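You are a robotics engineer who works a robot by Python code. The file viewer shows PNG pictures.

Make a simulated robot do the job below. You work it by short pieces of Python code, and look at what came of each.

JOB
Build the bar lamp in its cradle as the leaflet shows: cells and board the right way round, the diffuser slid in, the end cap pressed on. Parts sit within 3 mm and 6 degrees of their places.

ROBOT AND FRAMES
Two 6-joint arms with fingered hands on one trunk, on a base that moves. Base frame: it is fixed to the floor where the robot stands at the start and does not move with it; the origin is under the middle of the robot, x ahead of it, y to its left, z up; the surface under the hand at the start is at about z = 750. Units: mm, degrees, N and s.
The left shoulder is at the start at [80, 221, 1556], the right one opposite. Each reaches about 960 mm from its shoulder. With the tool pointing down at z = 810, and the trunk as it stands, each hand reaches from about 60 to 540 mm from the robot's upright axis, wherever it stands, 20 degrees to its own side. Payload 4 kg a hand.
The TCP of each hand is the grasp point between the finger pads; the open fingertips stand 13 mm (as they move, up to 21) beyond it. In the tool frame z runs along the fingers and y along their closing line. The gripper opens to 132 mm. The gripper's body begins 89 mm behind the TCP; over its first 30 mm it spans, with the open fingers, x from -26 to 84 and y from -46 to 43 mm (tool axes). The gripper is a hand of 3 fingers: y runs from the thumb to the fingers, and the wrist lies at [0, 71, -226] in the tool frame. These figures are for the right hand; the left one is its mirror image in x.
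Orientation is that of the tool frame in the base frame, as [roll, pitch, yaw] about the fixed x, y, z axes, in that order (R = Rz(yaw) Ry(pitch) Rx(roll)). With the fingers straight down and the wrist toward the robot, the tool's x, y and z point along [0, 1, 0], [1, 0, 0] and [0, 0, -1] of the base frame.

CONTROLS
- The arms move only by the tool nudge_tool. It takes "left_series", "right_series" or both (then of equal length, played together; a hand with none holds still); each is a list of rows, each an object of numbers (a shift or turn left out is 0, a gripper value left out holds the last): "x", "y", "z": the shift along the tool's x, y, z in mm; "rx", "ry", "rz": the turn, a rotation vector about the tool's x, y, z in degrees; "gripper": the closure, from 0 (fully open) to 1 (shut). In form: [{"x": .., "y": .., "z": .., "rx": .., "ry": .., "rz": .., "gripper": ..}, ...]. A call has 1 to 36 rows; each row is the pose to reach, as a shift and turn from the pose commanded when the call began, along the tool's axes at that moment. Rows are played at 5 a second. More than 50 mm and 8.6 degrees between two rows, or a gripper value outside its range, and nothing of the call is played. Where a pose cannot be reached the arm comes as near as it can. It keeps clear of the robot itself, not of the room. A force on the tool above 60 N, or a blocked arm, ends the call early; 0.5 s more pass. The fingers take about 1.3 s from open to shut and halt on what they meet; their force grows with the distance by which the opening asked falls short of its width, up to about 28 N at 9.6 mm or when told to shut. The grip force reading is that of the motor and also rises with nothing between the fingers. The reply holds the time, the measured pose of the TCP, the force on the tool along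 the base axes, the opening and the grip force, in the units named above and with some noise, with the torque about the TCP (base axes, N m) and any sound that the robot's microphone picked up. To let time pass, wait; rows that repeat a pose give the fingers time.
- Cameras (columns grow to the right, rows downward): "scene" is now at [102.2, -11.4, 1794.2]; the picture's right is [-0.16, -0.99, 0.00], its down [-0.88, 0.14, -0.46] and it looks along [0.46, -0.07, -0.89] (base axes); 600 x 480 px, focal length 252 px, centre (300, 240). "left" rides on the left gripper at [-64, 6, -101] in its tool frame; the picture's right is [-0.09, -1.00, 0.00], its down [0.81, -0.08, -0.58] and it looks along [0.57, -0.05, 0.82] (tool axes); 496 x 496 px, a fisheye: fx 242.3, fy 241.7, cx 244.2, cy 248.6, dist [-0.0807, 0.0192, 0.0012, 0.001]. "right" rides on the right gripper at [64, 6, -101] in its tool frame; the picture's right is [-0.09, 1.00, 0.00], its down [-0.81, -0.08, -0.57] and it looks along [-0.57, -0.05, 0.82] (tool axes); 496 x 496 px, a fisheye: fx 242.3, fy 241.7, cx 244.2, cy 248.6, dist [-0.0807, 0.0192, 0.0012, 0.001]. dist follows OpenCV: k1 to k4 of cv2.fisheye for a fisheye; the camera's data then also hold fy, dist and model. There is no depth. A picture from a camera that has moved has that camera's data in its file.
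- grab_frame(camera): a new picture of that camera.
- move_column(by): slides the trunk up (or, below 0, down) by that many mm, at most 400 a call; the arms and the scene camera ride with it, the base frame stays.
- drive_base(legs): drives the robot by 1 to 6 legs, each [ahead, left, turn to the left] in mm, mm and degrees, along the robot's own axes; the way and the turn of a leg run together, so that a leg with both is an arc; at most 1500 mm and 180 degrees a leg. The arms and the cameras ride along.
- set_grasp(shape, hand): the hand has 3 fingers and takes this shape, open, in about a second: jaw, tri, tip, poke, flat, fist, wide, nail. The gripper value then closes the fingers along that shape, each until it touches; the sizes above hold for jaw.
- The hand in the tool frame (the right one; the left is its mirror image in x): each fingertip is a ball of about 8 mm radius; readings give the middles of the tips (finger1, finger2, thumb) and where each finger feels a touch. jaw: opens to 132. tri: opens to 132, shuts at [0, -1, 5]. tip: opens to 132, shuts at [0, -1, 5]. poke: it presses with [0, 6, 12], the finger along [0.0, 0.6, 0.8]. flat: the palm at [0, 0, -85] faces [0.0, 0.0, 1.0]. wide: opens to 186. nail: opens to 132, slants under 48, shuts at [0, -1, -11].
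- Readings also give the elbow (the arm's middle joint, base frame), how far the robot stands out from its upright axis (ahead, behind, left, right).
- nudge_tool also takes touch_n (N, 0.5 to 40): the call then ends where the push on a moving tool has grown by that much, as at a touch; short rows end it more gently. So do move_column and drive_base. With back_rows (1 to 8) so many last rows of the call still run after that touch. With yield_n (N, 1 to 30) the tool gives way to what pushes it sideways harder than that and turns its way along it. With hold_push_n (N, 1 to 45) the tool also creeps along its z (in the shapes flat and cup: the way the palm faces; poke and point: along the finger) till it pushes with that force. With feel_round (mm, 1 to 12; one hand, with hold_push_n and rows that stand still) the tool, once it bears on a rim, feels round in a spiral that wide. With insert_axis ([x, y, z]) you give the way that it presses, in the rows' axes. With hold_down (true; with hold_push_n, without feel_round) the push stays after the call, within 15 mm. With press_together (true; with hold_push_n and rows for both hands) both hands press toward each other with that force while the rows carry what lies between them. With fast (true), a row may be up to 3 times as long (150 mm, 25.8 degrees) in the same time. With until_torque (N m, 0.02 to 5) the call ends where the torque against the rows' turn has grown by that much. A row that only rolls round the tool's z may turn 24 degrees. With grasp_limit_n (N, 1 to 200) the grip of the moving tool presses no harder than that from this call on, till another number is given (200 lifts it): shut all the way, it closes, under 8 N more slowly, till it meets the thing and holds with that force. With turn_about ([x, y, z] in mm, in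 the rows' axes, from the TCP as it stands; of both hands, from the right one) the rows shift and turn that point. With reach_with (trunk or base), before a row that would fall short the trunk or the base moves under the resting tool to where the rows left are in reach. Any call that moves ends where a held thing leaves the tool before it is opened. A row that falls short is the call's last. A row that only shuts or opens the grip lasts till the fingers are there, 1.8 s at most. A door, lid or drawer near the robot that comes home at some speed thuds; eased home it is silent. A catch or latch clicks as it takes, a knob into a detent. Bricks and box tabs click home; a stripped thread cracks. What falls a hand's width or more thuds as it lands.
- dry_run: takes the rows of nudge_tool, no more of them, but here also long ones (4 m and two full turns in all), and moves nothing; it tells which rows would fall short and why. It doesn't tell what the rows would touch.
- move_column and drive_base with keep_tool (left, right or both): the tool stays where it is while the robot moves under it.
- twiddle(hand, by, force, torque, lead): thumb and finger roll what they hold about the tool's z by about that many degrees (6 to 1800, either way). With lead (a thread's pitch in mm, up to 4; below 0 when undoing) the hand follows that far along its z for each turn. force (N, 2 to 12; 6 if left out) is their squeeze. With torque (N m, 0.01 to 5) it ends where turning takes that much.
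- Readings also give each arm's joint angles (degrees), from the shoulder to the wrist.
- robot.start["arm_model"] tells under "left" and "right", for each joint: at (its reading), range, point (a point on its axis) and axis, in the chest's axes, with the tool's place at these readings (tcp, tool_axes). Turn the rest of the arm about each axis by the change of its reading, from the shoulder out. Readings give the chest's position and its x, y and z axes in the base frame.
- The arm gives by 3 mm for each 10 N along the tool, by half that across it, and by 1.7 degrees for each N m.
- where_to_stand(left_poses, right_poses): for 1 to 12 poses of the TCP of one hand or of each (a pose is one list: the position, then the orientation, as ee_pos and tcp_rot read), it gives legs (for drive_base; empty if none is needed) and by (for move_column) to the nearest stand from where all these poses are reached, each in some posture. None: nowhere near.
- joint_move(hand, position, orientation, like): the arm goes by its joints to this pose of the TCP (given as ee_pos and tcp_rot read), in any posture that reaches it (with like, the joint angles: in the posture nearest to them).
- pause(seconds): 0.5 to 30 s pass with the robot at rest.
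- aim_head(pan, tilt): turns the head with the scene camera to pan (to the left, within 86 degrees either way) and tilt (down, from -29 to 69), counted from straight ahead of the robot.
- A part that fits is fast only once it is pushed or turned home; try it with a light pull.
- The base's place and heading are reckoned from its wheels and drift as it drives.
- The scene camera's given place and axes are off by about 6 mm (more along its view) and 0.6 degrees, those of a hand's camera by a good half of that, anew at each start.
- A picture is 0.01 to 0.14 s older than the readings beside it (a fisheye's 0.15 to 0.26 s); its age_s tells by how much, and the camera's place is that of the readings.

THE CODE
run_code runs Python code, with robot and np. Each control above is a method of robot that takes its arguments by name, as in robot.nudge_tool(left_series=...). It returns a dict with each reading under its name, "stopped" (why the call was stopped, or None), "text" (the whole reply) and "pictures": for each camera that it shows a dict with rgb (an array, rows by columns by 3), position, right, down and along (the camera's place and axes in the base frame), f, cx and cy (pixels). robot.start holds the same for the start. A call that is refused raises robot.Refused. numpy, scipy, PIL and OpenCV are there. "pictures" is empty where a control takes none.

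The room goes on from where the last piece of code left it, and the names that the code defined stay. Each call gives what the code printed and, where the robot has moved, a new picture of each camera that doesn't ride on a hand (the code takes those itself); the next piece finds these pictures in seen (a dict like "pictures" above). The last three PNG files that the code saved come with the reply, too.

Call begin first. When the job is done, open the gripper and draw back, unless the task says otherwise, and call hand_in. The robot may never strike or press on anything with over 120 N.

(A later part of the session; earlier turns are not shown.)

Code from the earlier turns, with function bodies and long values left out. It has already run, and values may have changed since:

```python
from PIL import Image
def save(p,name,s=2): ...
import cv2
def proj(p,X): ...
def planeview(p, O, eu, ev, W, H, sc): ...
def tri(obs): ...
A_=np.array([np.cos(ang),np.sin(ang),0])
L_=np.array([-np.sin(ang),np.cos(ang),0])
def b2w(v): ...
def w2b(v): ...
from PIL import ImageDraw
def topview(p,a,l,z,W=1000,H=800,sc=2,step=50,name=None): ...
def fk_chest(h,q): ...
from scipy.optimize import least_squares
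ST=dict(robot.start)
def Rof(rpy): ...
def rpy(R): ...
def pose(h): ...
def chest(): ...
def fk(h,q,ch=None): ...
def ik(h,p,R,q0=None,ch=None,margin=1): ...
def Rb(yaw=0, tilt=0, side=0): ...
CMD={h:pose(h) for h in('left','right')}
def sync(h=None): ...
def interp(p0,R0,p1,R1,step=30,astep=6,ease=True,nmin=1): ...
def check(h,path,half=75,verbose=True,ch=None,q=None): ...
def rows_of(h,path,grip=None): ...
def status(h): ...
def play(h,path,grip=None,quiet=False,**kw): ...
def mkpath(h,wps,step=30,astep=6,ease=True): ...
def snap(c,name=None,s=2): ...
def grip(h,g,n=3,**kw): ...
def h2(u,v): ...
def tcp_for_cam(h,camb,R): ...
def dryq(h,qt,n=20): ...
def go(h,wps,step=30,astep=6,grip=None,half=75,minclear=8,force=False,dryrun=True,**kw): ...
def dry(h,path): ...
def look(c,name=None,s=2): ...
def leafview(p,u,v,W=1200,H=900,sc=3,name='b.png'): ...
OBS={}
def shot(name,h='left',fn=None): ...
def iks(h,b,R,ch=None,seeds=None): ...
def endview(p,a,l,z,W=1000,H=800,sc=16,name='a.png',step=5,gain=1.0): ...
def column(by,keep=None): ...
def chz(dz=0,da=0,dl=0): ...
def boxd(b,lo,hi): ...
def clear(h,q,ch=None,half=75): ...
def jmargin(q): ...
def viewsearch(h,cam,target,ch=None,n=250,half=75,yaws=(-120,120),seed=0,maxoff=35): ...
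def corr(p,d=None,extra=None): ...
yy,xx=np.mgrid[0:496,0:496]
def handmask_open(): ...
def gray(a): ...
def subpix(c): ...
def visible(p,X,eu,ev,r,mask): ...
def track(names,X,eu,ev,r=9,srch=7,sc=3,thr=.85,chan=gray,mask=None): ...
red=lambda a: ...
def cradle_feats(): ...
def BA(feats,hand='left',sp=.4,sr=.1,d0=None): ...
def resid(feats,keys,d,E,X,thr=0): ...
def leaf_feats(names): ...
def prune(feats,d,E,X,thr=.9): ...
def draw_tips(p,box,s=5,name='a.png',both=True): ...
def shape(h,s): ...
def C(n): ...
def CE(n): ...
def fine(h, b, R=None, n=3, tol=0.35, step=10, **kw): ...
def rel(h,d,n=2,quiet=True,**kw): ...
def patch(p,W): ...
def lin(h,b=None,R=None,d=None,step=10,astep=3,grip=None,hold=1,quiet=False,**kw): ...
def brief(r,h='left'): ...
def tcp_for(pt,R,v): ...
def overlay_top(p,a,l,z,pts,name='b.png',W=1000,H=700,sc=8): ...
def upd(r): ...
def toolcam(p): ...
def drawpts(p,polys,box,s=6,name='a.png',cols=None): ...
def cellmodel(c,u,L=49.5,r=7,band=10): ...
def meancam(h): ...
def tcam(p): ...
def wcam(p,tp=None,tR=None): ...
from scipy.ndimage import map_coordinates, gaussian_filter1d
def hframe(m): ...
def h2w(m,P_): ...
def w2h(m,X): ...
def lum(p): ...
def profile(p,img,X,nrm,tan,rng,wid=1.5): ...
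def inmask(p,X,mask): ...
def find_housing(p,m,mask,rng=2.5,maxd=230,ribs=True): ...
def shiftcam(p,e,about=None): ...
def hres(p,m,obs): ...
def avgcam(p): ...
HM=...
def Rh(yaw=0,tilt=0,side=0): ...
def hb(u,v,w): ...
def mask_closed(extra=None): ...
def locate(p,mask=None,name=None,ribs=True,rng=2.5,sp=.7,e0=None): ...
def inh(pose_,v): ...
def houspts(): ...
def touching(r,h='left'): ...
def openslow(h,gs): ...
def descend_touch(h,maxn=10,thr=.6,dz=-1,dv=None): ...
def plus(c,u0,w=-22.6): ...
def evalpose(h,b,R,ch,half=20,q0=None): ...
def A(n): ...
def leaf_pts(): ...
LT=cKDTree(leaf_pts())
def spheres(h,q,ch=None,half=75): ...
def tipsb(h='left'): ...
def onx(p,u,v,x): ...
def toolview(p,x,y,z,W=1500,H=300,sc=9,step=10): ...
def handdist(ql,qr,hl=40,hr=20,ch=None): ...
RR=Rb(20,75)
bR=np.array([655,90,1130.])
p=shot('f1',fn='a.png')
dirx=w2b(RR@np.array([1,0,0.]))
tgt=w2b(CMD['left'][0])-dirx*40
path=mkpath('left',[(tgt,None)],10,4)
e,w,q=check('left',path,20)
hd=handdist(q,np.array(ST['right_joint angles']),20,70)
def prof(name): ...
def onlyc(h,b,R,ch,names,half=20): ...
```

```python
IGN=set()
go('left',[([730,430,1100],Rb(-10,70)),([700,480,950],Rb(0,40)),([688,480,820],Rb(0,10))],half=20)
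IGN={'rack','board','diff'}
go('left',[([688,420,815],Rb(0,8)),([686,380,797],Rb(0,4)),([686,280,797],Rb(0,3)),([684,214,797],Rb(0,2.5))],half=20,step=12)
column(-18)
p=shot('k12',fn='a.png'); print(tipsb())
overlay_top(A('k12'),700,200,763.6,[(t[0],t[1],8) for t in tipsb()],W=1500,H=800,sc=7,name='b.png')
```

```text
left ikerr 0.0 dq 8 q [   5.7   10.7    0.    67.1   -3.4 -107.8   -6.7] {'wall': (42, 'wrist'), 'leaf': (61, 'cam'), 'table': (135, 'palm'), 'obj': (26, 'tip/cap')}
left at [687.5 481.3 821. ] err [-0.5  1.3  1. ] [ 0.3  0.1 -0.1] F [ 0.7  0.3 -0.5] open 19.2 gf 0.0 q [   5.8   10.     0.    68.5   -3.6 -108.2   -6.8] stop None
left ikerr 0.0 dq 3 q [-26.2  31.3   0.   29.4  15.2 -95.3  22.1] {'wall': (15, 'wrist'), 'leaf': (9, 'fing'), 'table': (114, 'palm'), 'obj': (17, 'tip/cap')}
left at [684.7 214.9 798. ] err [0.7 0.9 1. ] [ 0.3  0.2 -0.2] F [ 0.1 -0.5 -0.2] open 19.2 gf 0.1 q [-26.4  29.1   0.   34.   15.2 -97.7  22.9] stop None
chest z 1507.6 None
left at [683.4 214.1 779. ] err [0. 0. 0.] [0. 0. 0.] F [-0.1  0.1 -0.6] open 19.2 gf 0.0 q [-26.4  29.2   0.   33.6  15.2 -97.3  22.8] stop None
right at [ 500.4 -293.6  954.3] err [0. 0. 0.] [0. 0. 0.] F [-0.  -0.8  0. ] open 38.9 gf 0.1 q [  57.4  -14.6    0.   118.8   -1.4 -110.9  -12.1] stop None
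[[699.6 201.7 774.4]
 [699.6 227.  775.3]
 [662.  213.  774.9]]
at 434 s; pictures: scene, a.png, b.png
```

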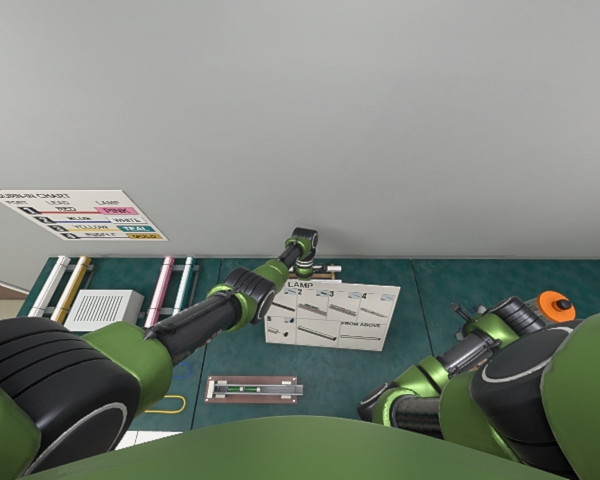

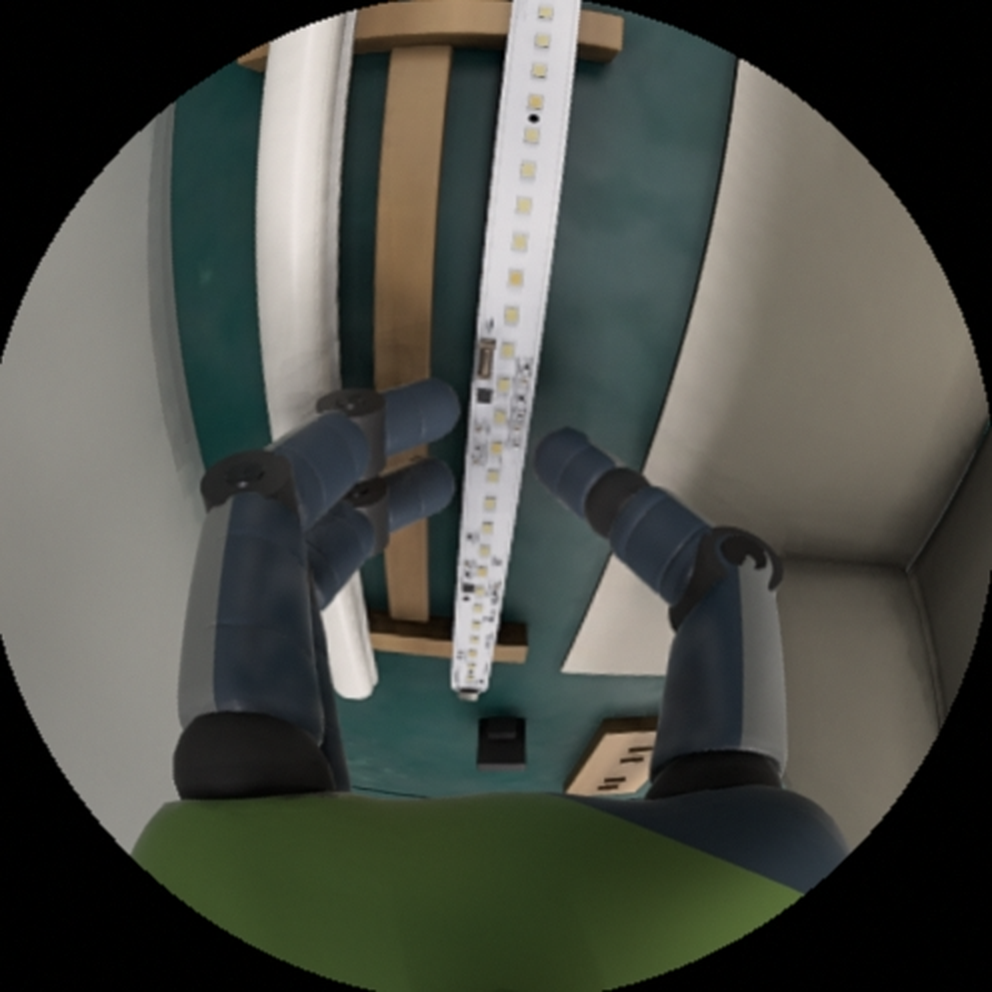

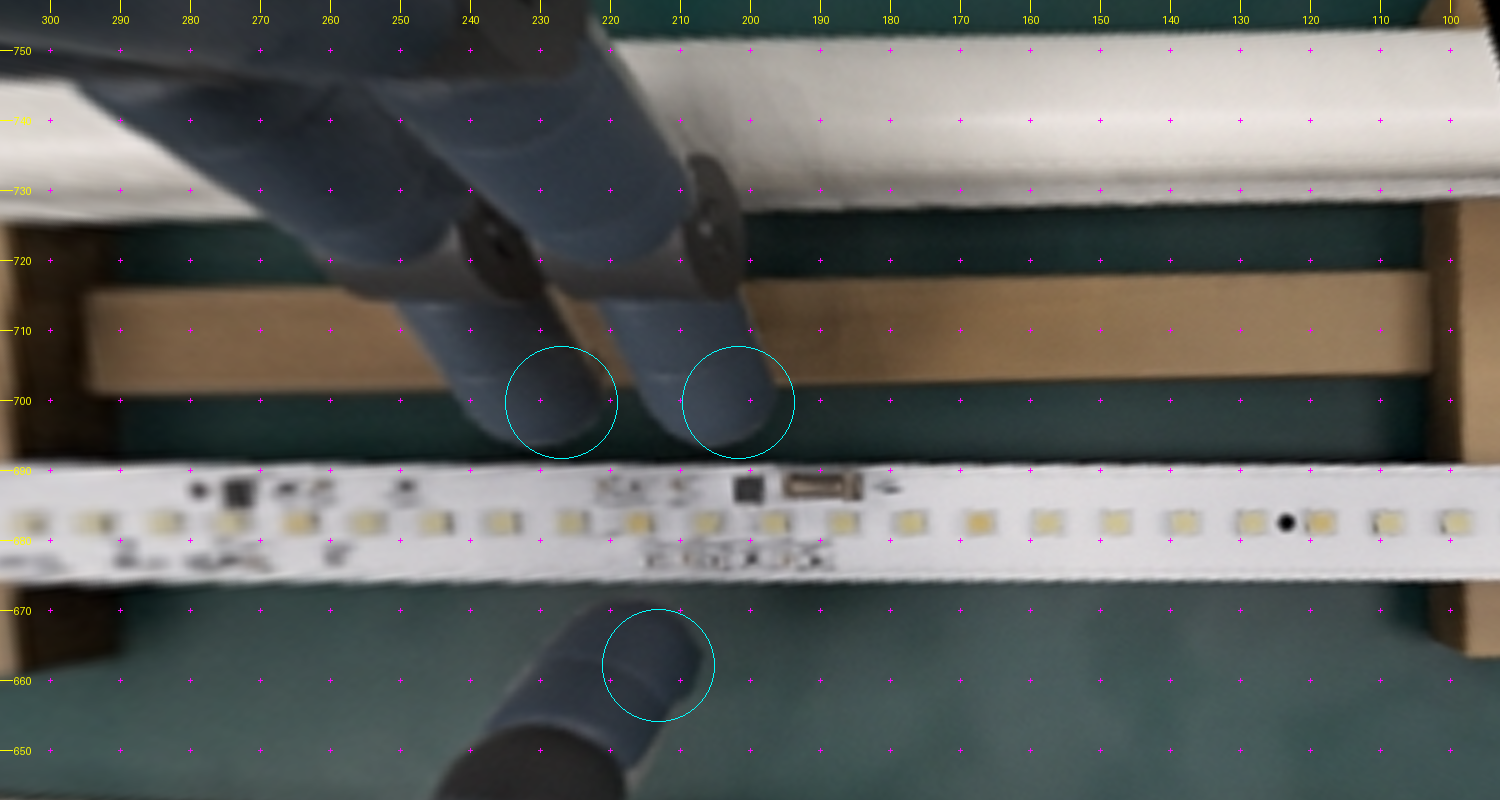

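```python
yel=lambda a:(a[...,0].astype(np.float32)+a[...,1])/2-a[...,2]
def led_at(c,X,eu,ev,r=4.2):
    sc=8; n=int(2*r*sc); I=cv2.GaussianBlur(yel(planeview(c,X,eu,ev,n,n,sc)),(0,0),3)
    lo=np.percentile(I,25); amp=I.max()-lo
    if amp<14: return None
    Wt=np.maximum(I-lo-.45*amp,0); ys,xs=np.mgrid[0:n,0:n]; du=((Wt*xs).sum()/Wt.sum()-n/2)/sc; dv=((Wt*ys).sum()/Wt.sum()-n/2)/sc
    if max(abs(du),abs(dv))>r-1.3: return None
    return X+eu*du+ev*dv
for n,a0,yw in (('k4',683.9,.85),('k5',683.9,.85),('k6',683.9,.85),('k7',683.9,.85),('k8',683.9,.85),('k11',683.9,0),('k12',682.6,0)):
    c=A(n); S=[]
    for k in range(28):
        l=332.3-9.75*k; X=b2w([a0-(l-280)*np.radians(yw),l,764.2]); uv=proj(c,X)
        if np.hypot(*(uv-[244,248]))>236 or l-w2b(c['position'])[1]>100: continue
        Y=led_at(c,X,L_,A_)
        if Y is not None: S.append([k,*w2b(Y)[:2]])
    S=np.array(S); f1=np.polyfit(S[:,0],S[:,2],1); f2=np.polyfit(S[:,0],S[:,1],1)
    print(n,len(S),'pitch',f1.round(3).tolist(),'res',np.std(S[:,2]-np.polyval(f1,S[:,0])).round(2),'a',f2.round(3).tolist(),np.std(S[:,1]-np.polyval(f2,S[:,0])).round(2))
```

```text
k4 14 pitch [-9.725, 331.261] res 0.06 a [0.148, 683.705] 0.03
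k5 16 pitch [-9.7, 332.126] res 0.03 a [0.14, 683.288] 0.03
k6 16 pitch [-9.691, 331.52] res 0.04 a [0.148, 683.363] 0.02
k7 15 pitch [-9.717, 332.389] res 0.04 a [0.147, 682.88] 0.04
k8 15 pitch [-9.682, 331.992] res 0.04 a [0.146, 683.785] 0.03
k11 15 pitch [-9.715, 332.085] res 0.03 a [0.006, 683.821] 0.03
k12 16 pitch [-9.695, 331.964] res 0.03 a [0.004, 682.419] 0.03
at 434 s; pictures: none, as the robot has not moved
```

```python
PITCH=9.703
def boardframe(x):
    # x: [x0,y0,z0 of LED 12 top, yaw, pitch] in the given frame; e points toward the connector
    yw,pt=np.radians(x[3:5]); e=np.array([np.cos(yw)*np.cos(pt),np.sin(yw)*np.cos(pt),np.sin(pt)]); s=np.array([-np.sin(yw),np.cos(yw),0]); return np.array(x[:3]),e,s
def fitboard(p,x0,lim=(-75,60),quiet=False):
    c=tcam(p); x=np.array(x0,float)
    for it in range(3):
        O,e,s=boardframe(x); ks=[]; uv=[]
        for k in range(28):
            X=O+e*PITCH*(12-k); u_=proj(c,X)
            if np.hypot(*(u_-[244,248]))>236 or not(lim[0]-60<X[0]<lim[1]): continue
            Y=led_at(c,X,e,s)
            if Y is not None: ks.append(k); uv.append(proj(c,Y))
        ks=np.array(ks); uv=np.array(uv)
        def f(x):
            O,e,s=boardframe(x); return (proj(c,O+np.outer(PITCH*(12-ks),e))-uv).ravel()
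        r=least_squares(f,x,loss='soft_l1',f_scale=.3); x=r.x
    O,e,s=boardframe(x); at0=O-e*O[0]/e[0]
    if not quiet: print('board n',len(ks),'rms',round(np.sqrt(np.mean(r.fun**2)),2),'x',x.round(2).tolist(),'LED top at tool x=0: y,z',at0[1:].round(2).tolist())
    return x
for n in('k7','k8','k11'): fitboard(OBS[n],[-65,0,3.5,0,0])
xb=fitboard(OBS['k12'],[1.5,-.5,15,0,0])
```

```text
board n 17 rms 0.07 x [-65.41, -0.27, 4.37, 0.12, 0.11] LED top at tool x=0: y,z [-0.13, 4.5]
board n 17 rms 0.05 x [-64.95, -0.2, 2.92, 0.1, 0.1] LED top at tool x=0: y,z [-0.09, 3.04]
board n 17 rms 0.06 x [-65.18, -1.34, 3.59, 0.9, 0.17] LED top at tool x=0: y,z [-0.32, 3.78]
board n 18 rms 0.04 x [2.71, -0.82, 14.72, -0.16, 0.33] LED top at tool x=0: y,z [-0.81, 14.71]
at 434 s; pictures: none, as the robot has not moved
```

```python
lin('left',d=[-.5,0,-6.5],step=2,quiet=True)
for i in range(4):
    p=shot('k13'); xb=fitboard(p,[2.7,-.4,8 if i==0 else xb[2],0,0.2]); dz=5.6-xb[2]
    if abs(dz)<.45 and abs(xb[1]+.2)<.8: break
    r=rel('left',[np.clip(xb[1]+.2,-1,1),0,np.clip(dz,-2.5,2.5)],n=3)
brief(ST)
r=play('left',[CMD['left']]*7,grip=1.0,grasp_limit_n=3,quiet=True); brief(r)
p=shot('k14',fn='a.png'); xb=fitboard(p,xb); brief(ST)
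```

```text
board n 18 rms 0.05 x [2.24, -0.93, 8.24, -0.17, 0.32] LED top at tool x=0: y,z [-0.93, 8.23]
board n 17 rms 0.05 x [2.07, 0.23, 6.3, -0.17, 0.32] LED top at tool x=0: y,z [0.24, 6.28]
board n 17 rms 0.06 x [1.96, 0.05, 5.5, -0.17, 0.3] LED top at tool x=0: y,z [0.06, 5.49]
[684.3 214.3 769.8] F [ 0.1 -0.8 -1.1] T [-0.02, 0.01, -0.02] {'mean force': [0.2, 0.06, -0.11], 'opening': 19.2, 'grip_force': 0.0, 'fingertips': [[-12.0, 18.1, 5.7], [13.3, 18.0, 4.9], [-0.8, -19.5, 3.7]]} {} None
[684.3 214.3 769.8] F [-0.5 -0.   0.7] T [-0.0, -0.01, 0.03] {'mean force': [-0.12, -0.01, 0.23], 'opening': 12.4, 'grip_force': 3.0, 'fingertips': [[-11.8, 14.6, 5.5], [11.2, 14.9, 5.6], [-0.2, -14.2, 3.9]], 'touch': [[-12.2, 7.7, 4.3], [12.5, 8.6, 5.5], [-0.5, -7.8, 4.0]]} {"left joints allow a turn about the tool's z of": [200.0, -140.0]} None
board n 17 rms 0.05 x [1.95, 0.06, 5.24, -0.0, 0.3] LED top at tool x=0: y,z [0.06, 5.23]
[684.3 214.3 769.8] F [-0.1  0.   0.3] T [0.01, -0.01, 0.0] {'mean force': [0.03, 0.08, 0.26], 'opening': 12.4, 'grip_force': 2.9, 'fingertips': [[-11.8, 14.6, 5.5], [11.2, 14.9, 5.6], [-0.2, -14.2, 3.9]], 'touch': [[-12.0, 8.8, 4.6], [12.5, 7.8, 4.8], [0.6, -8.0, 3.3]]} {} None
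at 441 s; pictures: scene, a.png
```

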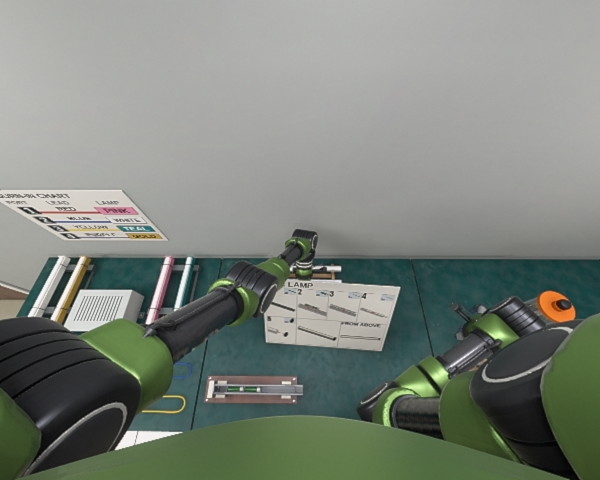

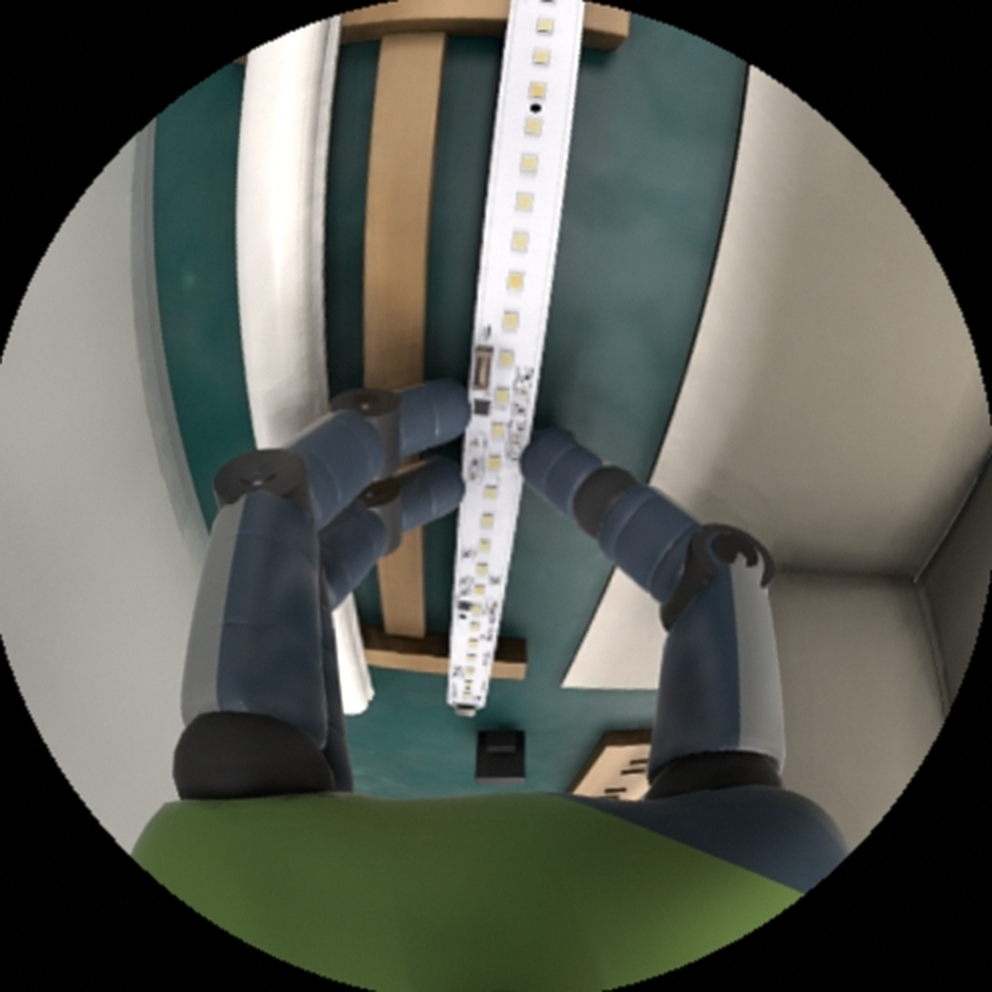

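```python
for dz in (2,2.5):
    r=rel('left',[0,0,dz],n=3); p=shot('k15'); xb=fitboard(p,xb)
for i in range(3):
    upd(robot.pause(seconds=1.5)); p=shot('k15'); xb=fitboard(p,xb); print(ST['time_s'],ST['left_opening'],ST['left_touch'],ST['left_fingertips'])
save(p,'a.png')
```

```text
board n 17 rms 0.04 x [1.94, 0.09, 5.26, -0.21, -0.03] LED top at tool x=0: y,z [0.1, 5.26]
board n 17 rms 0.05 x [1.94, -0.6, 4.82, -0.15, -0.02] LED top at tool x=0: y,z [-0.59, 4.82]
board n 17 rms 0.05 x [1.94, -0.59, 4.82, -0.14, -0.01] LED top at tool x=0: y,z [-0.59, 4.82]
446.2 13.8 [[-12.1, 6.6, 5.1], [10.6, 6.4, 5.1], [0.3, -9.1, 4.5]] [[-12.0, 13.8, 4.8], [12.6, 14.3, 4.9], [-0.5, -15.6, 4.2]]
board n 17 rms 0.05 x [1.94, -0.6, 4.82, -0.14, -0.01] LED top at tool x=0: y,z [-0.59, 4.82]
448.3 13.8 [[-12.0, 7.1, 4.4], [10.7, 6.9, 5.1], [-0.3, -9.3, 3.6]] [[-12.0, 13.8, 4.8], [12.6, 14.3, 4.9], [-0.5, -15.6, 4.2]]
board n 17 rms 0.05 x [1.95, -0.33, 4.81, -0.14, -0.05] LED top at tool x=0: y,z [-0.32, 4.81]
450.4 14.2 [[-12.4, 7.8, 4.9], [11.0, 8.6, 4.5], [-0.7, -7.3, 4.2]] [[-12.0, 13.8, 4.8], [12.6, 14.3, 4.9], [-0.5, -15.6, 4.2]]
at 450 s; pictures: scene, a.png
```

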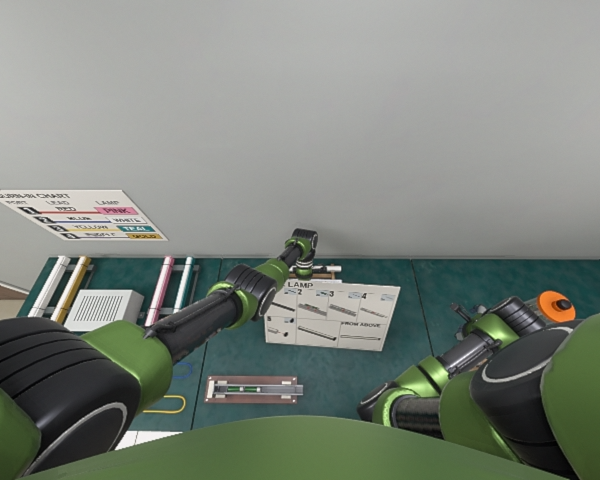

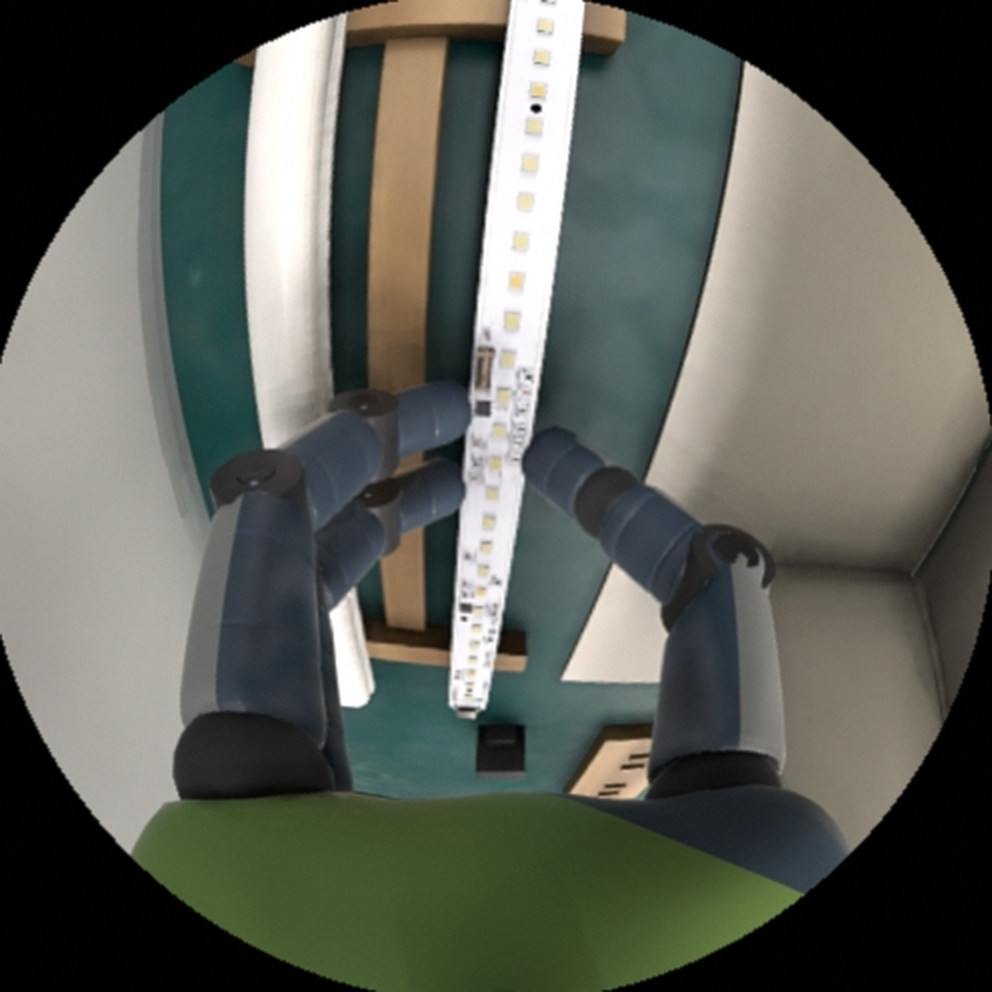

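```python
column(18)
go('left',[([686,214,799],Rb(0,2.5)),([688,280,799],Rb(0,3))],half=15,step=8)
p=shot('k16'); xb=fitboard(p,xb)
go('left',[([688,380,803],Rb(0,4)),([688,430,818],Rb(0,8)),([686,495,825],Rb(0,10))],half=15,step=12)
p=shot('k17',fn='a.png'); xb=fitboard(p,xb); brief(ST)
```

```text
chest z 1524.7 None
left at [684.4 214.9 790. ] err [0. 0. 0.] [0. 0. 0.] F [-0.4 -0.8  0.5] open 14.2 gf 2.5 q [-26.4  30.5   0.   30.1  15.2 -95.3  22.3] stop None
right at [ 498.6 -293.8  971.9] err [0. 0. 0.] [0. 0. 0.] F [-0.5  0.5  0.1] open 38.9 gf 0.1 q [  57.4  -14.5    0.   118.9   -1.4 -111.1  -12.1] stop None
left ikerr 0.0 dq 3 q [ -19.    23.4    0.    43.6   11.1 -102.4   17.1] {'wall': (13, 'wrist'), 'leaf': (13, 'fing'), 'table': (111, 'palm'), 'obj': (36, 'tip/lbase')}
left at [687.  278.2 801.5] err [-1.  -1.8  2.5] [-0.2 -0.2 -0.1] F [ 1.3 -0.  -0.1] open 14.2 gf 3.1 q [ -19.2   21.5    0.    47.3   11.4 -103.8   17.5] stop None
board n 17 rms 0.05 x [1.94, -0.33, 4.81, -0.14, -0.07] LED top at tool x=0: y,z [-0.32, 4.81]
left ikerr 0.0 dq 3 q [   7.7   10.5    0.    68.1   -4.4 -108.4   -8.7] {'wall': (13, 'wrist'), 'leaf': (21, 'fing'), 'table': (116, 'palm'), 'obj': (22, 'tip/cap')}
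left at [684.9 494.8 825.4] err [-1.1 -0.2  0.4] [ 0.1 -0.1 -0.1] F [-0.3  0.5  0.6] open 11.7 gf 3.0 q [   7.7    9.5    0.    69.8   -4.5 -108.8   -8.9] stop None
board n 17 rms 0.05 x [1.93, 0.48, 5.4, -0.09, -0.12] LED top at tool x=0: y,z [0.48, 5.4]
[684.6 494.7 825.7] F [-0.2  0.3  0. ] T [0.02, 0.0, -0.04] {'mean force': [-0.14, -0.05, -0.14], 'opening': 11.7, 'grip_force': 2.9, 'fingertips': [[-12.2, 16.0, 6.2], [11.8, 15.0, 6.2], [0.2, -14.6, 4.6]], 'touch': [[-12.4, 7.5, 5.0], [11.0, 8.0, 5.2], [0.6, -7.8, 4.2]]} {} None
at 461 s; pictures: scene, a.png
```

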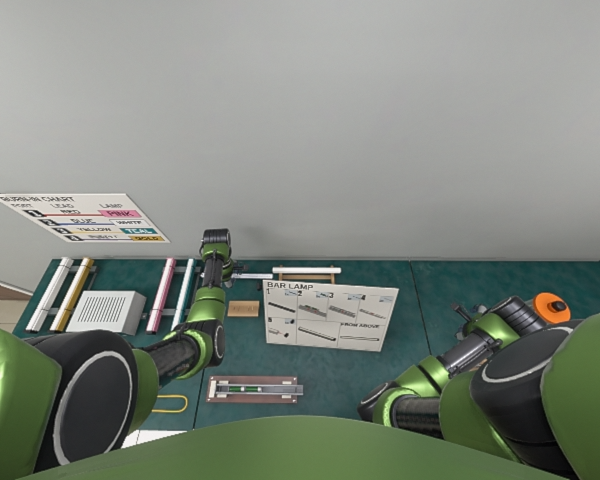

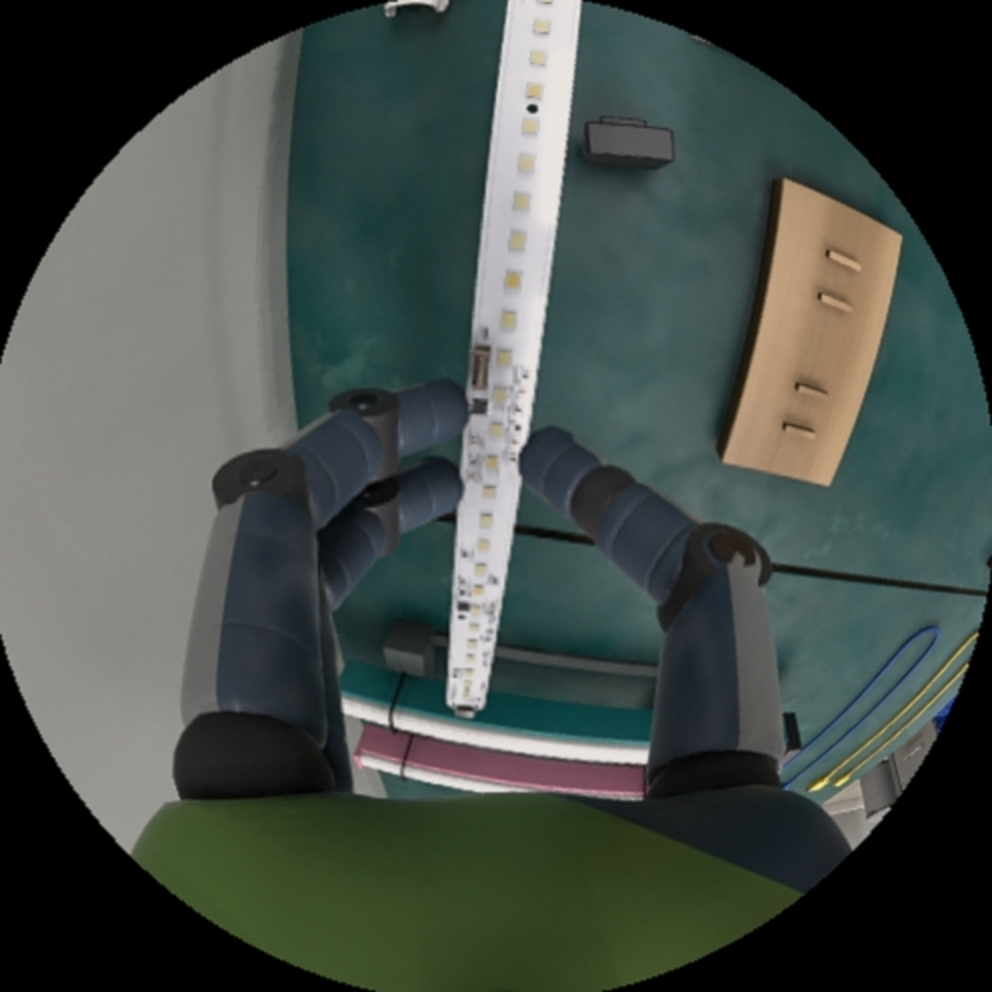

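```python
column(30)
go('left',[([684,530,855],Rb(0,10))],half=15,step=10)
r=upd(robot.drive_base(legs=[[-280,0,0]])); sync(); print(r['stopped'],w2b(ST['robot x, y, heading'][:2]+[0]),ST['robot x, y, heading']); status('left'); status('right')
p=shot('k18',fn='a.png'); xb=fitboard(p,xb); brief(ST)
```

```text
chest z 1553.6 None
left at [685.1 495.4 854.6] err [0. 0. 0.] [0. 0. 0.] F [ 0.2  1.  -0.3] open 11.7 gf 2.5 q [   8.     9.5    0.    70.1   -4.3 -109.2   -9.3] stop None
right at [ 499.3 -293.8 1001.9] err [0. 0. 0.] [0. 0. 0.] F [0.3 0.2 0.4] open 38.9 gf 0.0 q [  57.3  -14.3    0.   119.    -1.5 -111.4  -12. ] stop None
left ikerr 0.0 dq 1 q [  12.2   11.1    0.    67.6   -6.8 -108.   -13.4] {'wall': (45, 'wrist'), 'leaf': (109, 'cam'), 'table': (170, 'palm'), 'obj': (65, 'tip/cap')}
left at [682.2 528.6 856.2] err [-1.8 -1.4  1.2] [ 0.   0.  -0.1] F [0.4 0.2 0.4] open 11.7 gf 2.8 q [  12.2   10.2    0.    69.4   -6.9 -108.7  -13.5] stop None
None [-72.3 205.7   0. ] [65.7, 207.9, -36.1]
left at [400.6 525.1 854.3] err [0. 0. 0.] [0. 0. 0.] F [ 0.7  0.  -0.7] open 11.7 gf 3.1 q [  12.2   10.2    0.    69.3   -6.7 -108.6  -13.1] stop None
right at [ 216.7 -297.9 1002. ] err [0. 0. 0.] [0. 0. 0.] F [ 0.7  0.9 -1.3] open 38.9 gf 0.1 q [  57.2  -14.3    0.   119.1   -1.5 -111.5  -11.9] stop None
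board n 17 rms 0.05 x [1.95, 0.46, 5.4, -0.08, -0.11] LED top at tool x=0: y,z [0.46, 5.41]
[398.9 524.8 854.8] F [-0.4  0.9 -0.5] T [-0.02, -0.0, 0.02] {'mean force': [0.12, 0.01, 0.37], 'opening': 11.7, 'grip_force': 3.2, 'fingertips': [[-12.2, 16.0, 6.2], [11.8, 15.0, 6.2], [0.2, -14.6, 4.6]], 'touch': [[-11.8, 8.6, 5.3], [10.7, 7.5, 4.4], [-0.8, -7.0, 3.8]]} {} None
at 467 s; pictures: scene, a.png
```

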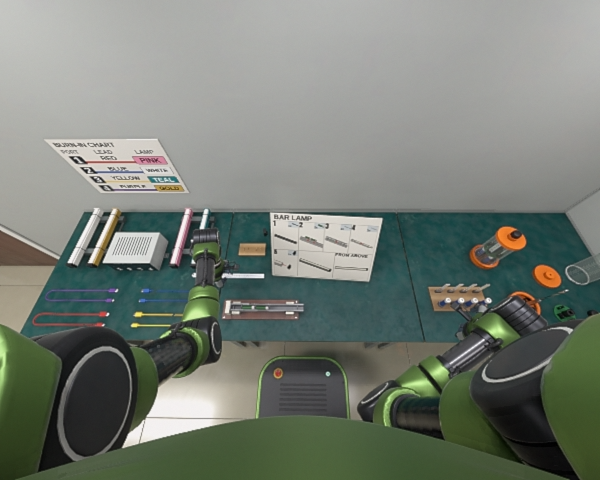

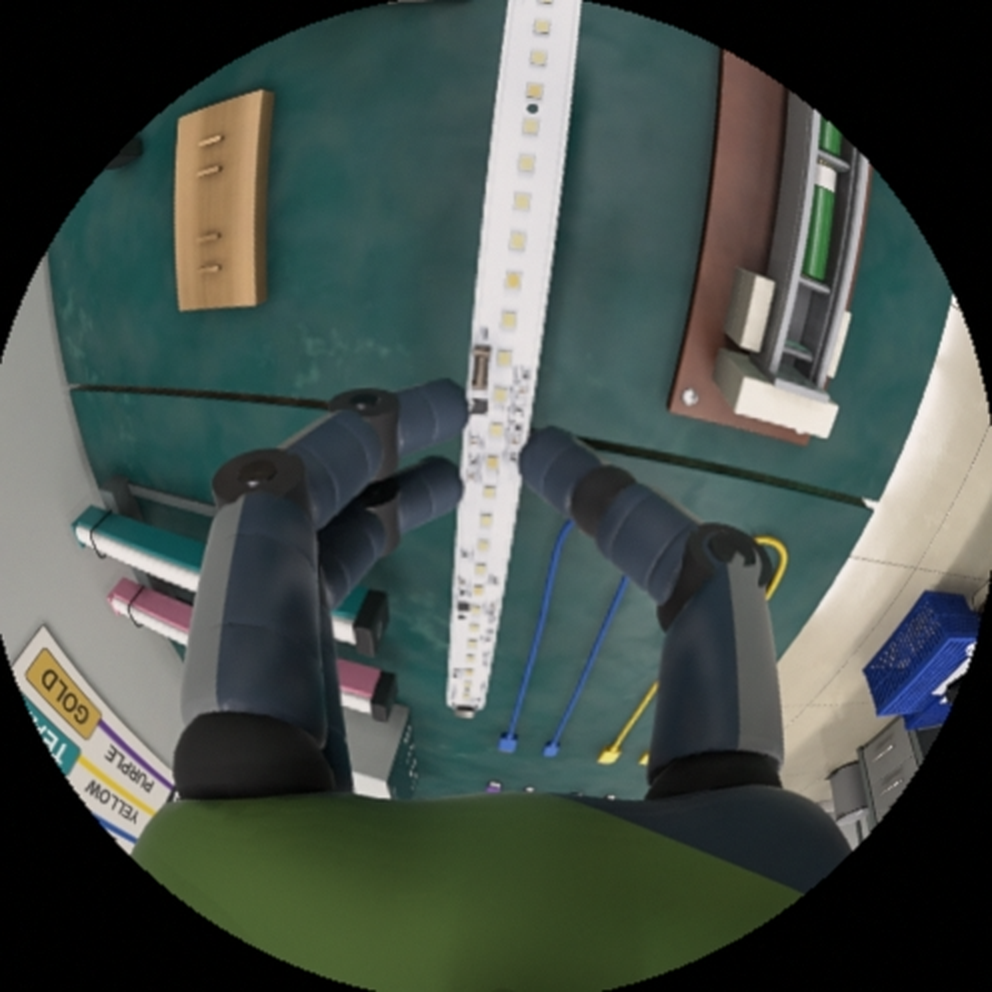

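```python
IGN=set()
go('left',[([330,430,850],Rb(-20,6)),([310,380,850],Rb(-90,2))],half=15,step=18,astep=4)
go('left',[([320,345,845],Rh(-180,0))],half=15,step=18,astep=4)
p=shot('q1',fn='a.png'); xb=fitboard(p,xb); brief(ST)
drawpts(A('q1'),houspts(),(130,0,330,330),4,'b.png');
```

```text
left ikerr 0.0 dq 3 q [-20.5  -6.1   0.   85.7 -35.5 -93.6 -68.1] {'wall': (332, 'wrist'), 'leaf': (129, 'fing'), 'table': (166, 'palm'), 'obj': (38, 'tip/blk2')}
left at [307.4 380.1 851.1] err [-2.6  0.1  1.1] [-0.2 -0.3  0.1] F [-0.7 -0.1 -0.8] open 11.8 gf 3.2 q [-20.8  -7.3   0.   87.5 -35.3 -93.9 -67.8] stop None
left ikerr 0.0 dq 6 q [ -19.4  -15.4    0.    92.9  -19.1  -40.9 -150.1] {'wall': (428, 'fing'), 'leaf': (112, 'fing'), 'table': (162, 'palm'), 'obj': (36, 'tip/housing')}
left at [318.  345.1 846.8] err [-2.   0.1  1.8] [-0.2 -0.1 -0.1] F [-0.1 -0.7  0.4] open 11.7 gf 3.0 q [ -19.7  -16.6    0.    94.3  -19.2  -40.9 -149.9] stop None
board n 17 rms 0.06 x [1.9, -0.05, 5.48, -0.71, -0.38] LED top at tool x=0: y,z [-0.03, 5.49]
[318.  345.1 846.9] F [-0.2 -0.1  0.2] T [0.01, -0.0, -0.02] {'mean force': [0.2, -0.02, 0.04], 'opening': 12.4, 'grip_force': 3.1, 'fingertips': [[-11.4, 13.7, 5.0], [12.2, 14.0, 5.7], [0.2, -14.6, 4.6]], 'touch': [[-11.4, 8.6, 5.0], [12.0, 7.6, 5.2], [0.0, -7.6, 3.7]]} {} None
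at 479 s; pictures: scene, a.png, b.png
```

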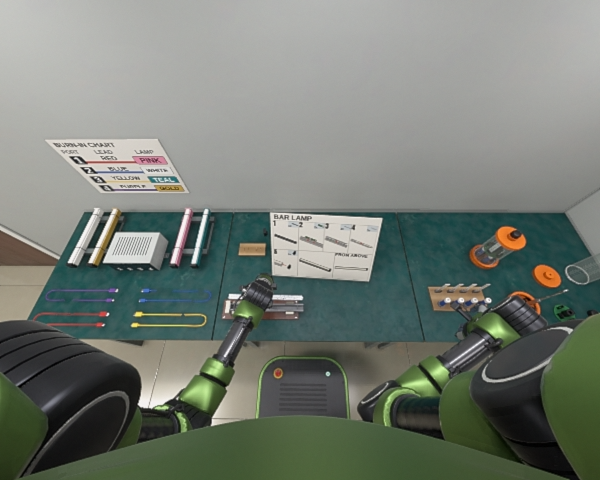

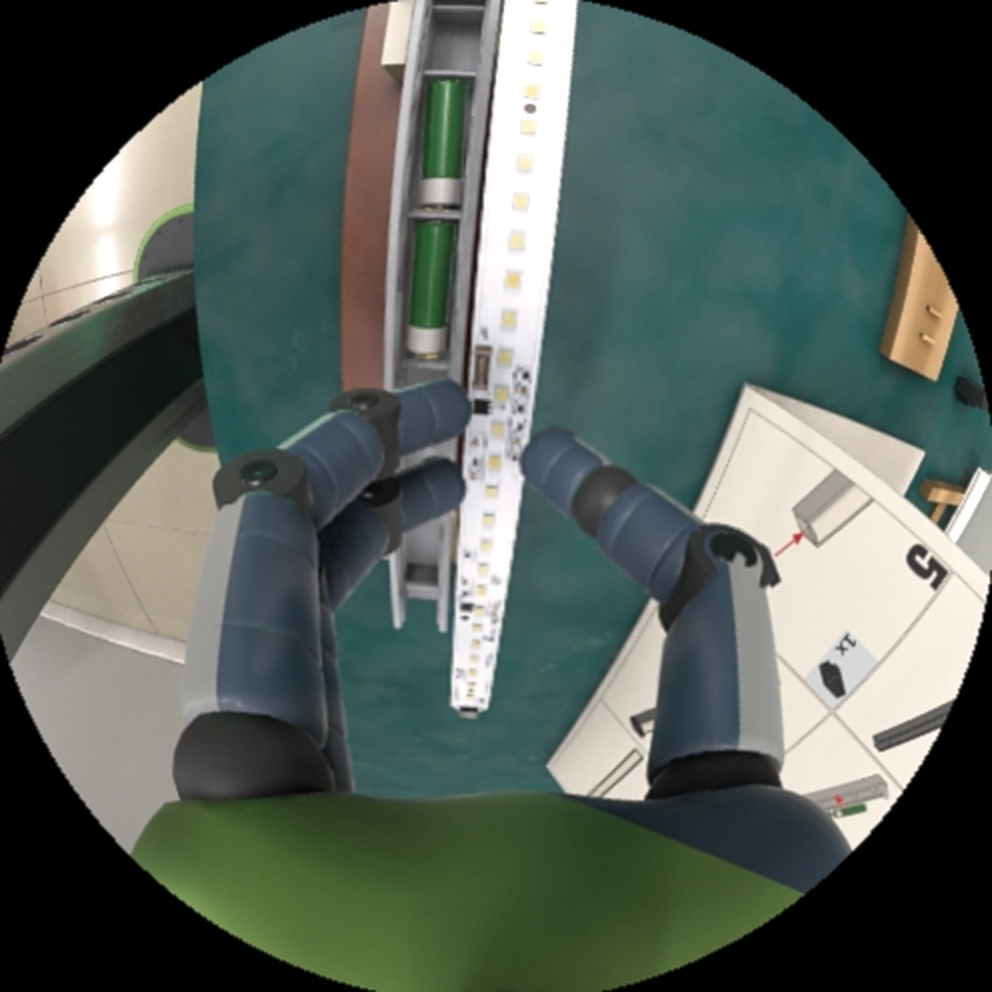

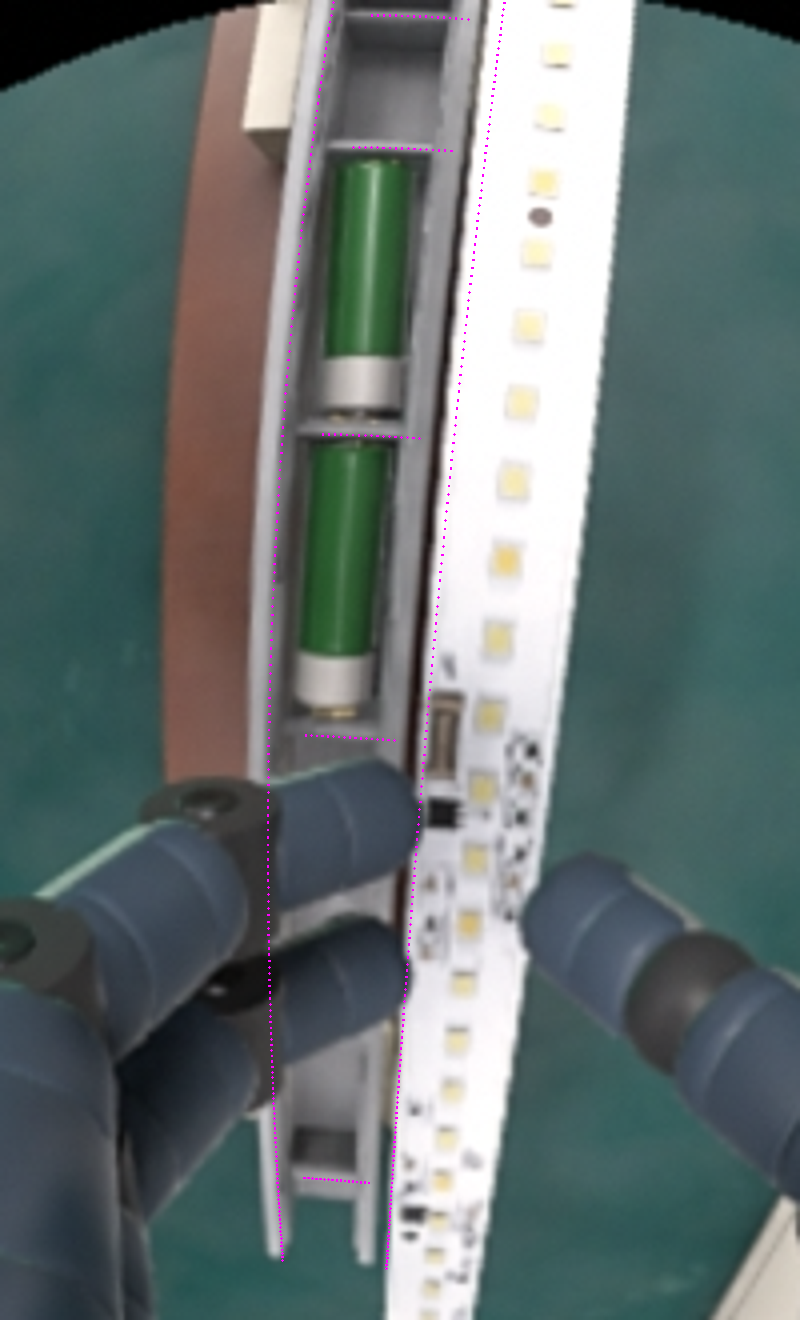

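```python
def mask_hand(p,xb=None,extra=None):
    m=(np.hypot(xx-244,yy-248)<240).astype(np.uint8)
    for poly in ([(100,230),(165,190),(222,186),(238,200),(236,250),(175,305),(180,400),(80,400)],[(257,222),(280,210),(390,262),(400,400),(320,400),(320,300),(257,245)],[(0,392),(496,388),(496,496),(0,496)]):
        cv2.fillPoly(m,[np.array(poly,np.int32)],0)
    if xb is not None:
        O,e,s=boardframe(xb); t=np.linspace(-110,133,60)[:,None]
        poly=np.r_[proj(tcam(p),O+e*t+s*8.8),proj(tcam(p),O+e*t[::-1]-s*8.8)]
        cv2.fillPoly(m,[poly.round().astype(np.int32)],0)
    return m
def find_housing(p,m,mask,rng=2.5,maxd=240,ribs=True,mg=2.5):
    img=lum(p); O,u,v=hframe(m); obs=[]; ch=w2h(m,p['position'])
    for uu in np.r_[np.arange(4,30,4.),np.arange(74,244,4.)]:
        for sg in(1,-1):
            if sg*ch[1]>m['hw']+3: continue
            X=h2w(m,[uu,sg*m['hw'],0])
            if np.linalg.norm(X-p['position'])>maxd or not all(inmask(p,X+k*v,mask) for k in(-mg,0,mg)): continue
            s,I=profile(p,img,X,v*sg,u,rng+1); g=-gaussian_filter1d(I,3,order=1)[10:-10]; i=np.argmax(g)
            if 0<i<len(g)-1 and g[i]>2: obs.append(('e',uu,sg,proj(p,X+v*sg*s[10+i])))
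    if ribs:
      for k,uu in enumerate(m['ribs']):
        if k==0: continue
        for vv in(-4,0,4):
            X=h2w(m,[uu,vv,m['rw']])
            if np.linalg.norm(X-p['position'])>maxd or abs(ch[1])>40 or not all(inmask(p,X+j*u,mask) for j in(-4,0,4)): continue
            s,I=profile(p,img,X,u,v,rng+2); g=-gaussian_filter1d(I,6,order=2)[20:-20]; i=np.argmax(g)
            if 0<i<len(g)-1 and g[i]>.1: obs.append(('r',k,vv,proj(p,X+u*s[20+i])))
    return obs
def refitHM(names,masks,rng=2.5):
    global HM
    cams=[A(n) for n in names]; Es=np.zeros((len(names),6))
    for it in range(3):
        ob=[find_housing(shiftcam(c,e),HM,m,rng=rng) for c,e,m in zip(cams,Es,masks)]
        def unpack(x): return dict(HM,a=x[0],l=x[1],z=x[2],yaw=x[3]),x[4:].reshape(-1,6)
        def f(x):
            m,Es=unpack(x); return np.concatenate([hres(shiftcam(c,e),m,o) for c,e,o in zip(cams,Es,ob)]+[(Es/[.5,.5,.5,.08,.08,.08]).ravel(),[(m['z']-793.5)/.4,(m['l']-HM['l'])/5]])
        s_=least_squares(f,np.r_[HM['a'],HM['l'],HM['z'],HM['yaw'],Es.ravel()],loss='soft_l1'); HM,Es=unpack(s_.x)
    print({k:np.round(HM[k],2).tolist() for k in('a','l','z','yaw')},'rms',np.sqrt(np.mean(s_.fun**2)).round(2),[(len(o),sorted({x[1] for x in o if x[0]=='r'})) for o in ob])
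HM0=dict(HM); HM['a']-=3.5; HM['l']+=1
ms=[mask_hand(p,xb)]
for n,d in(('q2',[-2,0,-14]),('q3',[-40,0,0])):
    lin('left',d=d,step=8,quiet=True); p=shot(n); xb=fitboard(p,xb); ms.append(mask_hand(p,xb))
refitHM(['q1','q2','q3'],ms)
ims=[drawpts(A(n),houspts(),(160,0,330,330),3,None) for n in('q1','q2','q3')]
Image.fromarray(np.hstack(ims)).save('a.png')
```

```text
board n 17 rms 0.06 x [1.88, -0.45, 5.0, -1.36, -0.22] LED top at tool x=0: y,z [-0.41, 5.0]
board n 17 rms 0.06 x [1.91, -0.16, 5.55, 0.07, -0.4] LED top at tool x=0: y,z [-0.16, 5.56]
{'a': 294.84, 'l': 210.96, 'z': 793.77, 'yaw': 0.87} rms 0.7 [(39, [2, 3]), (43, [2, 3]), (40, [1, 2, 3])]
at 484 s; pictures: scene, a.png
```

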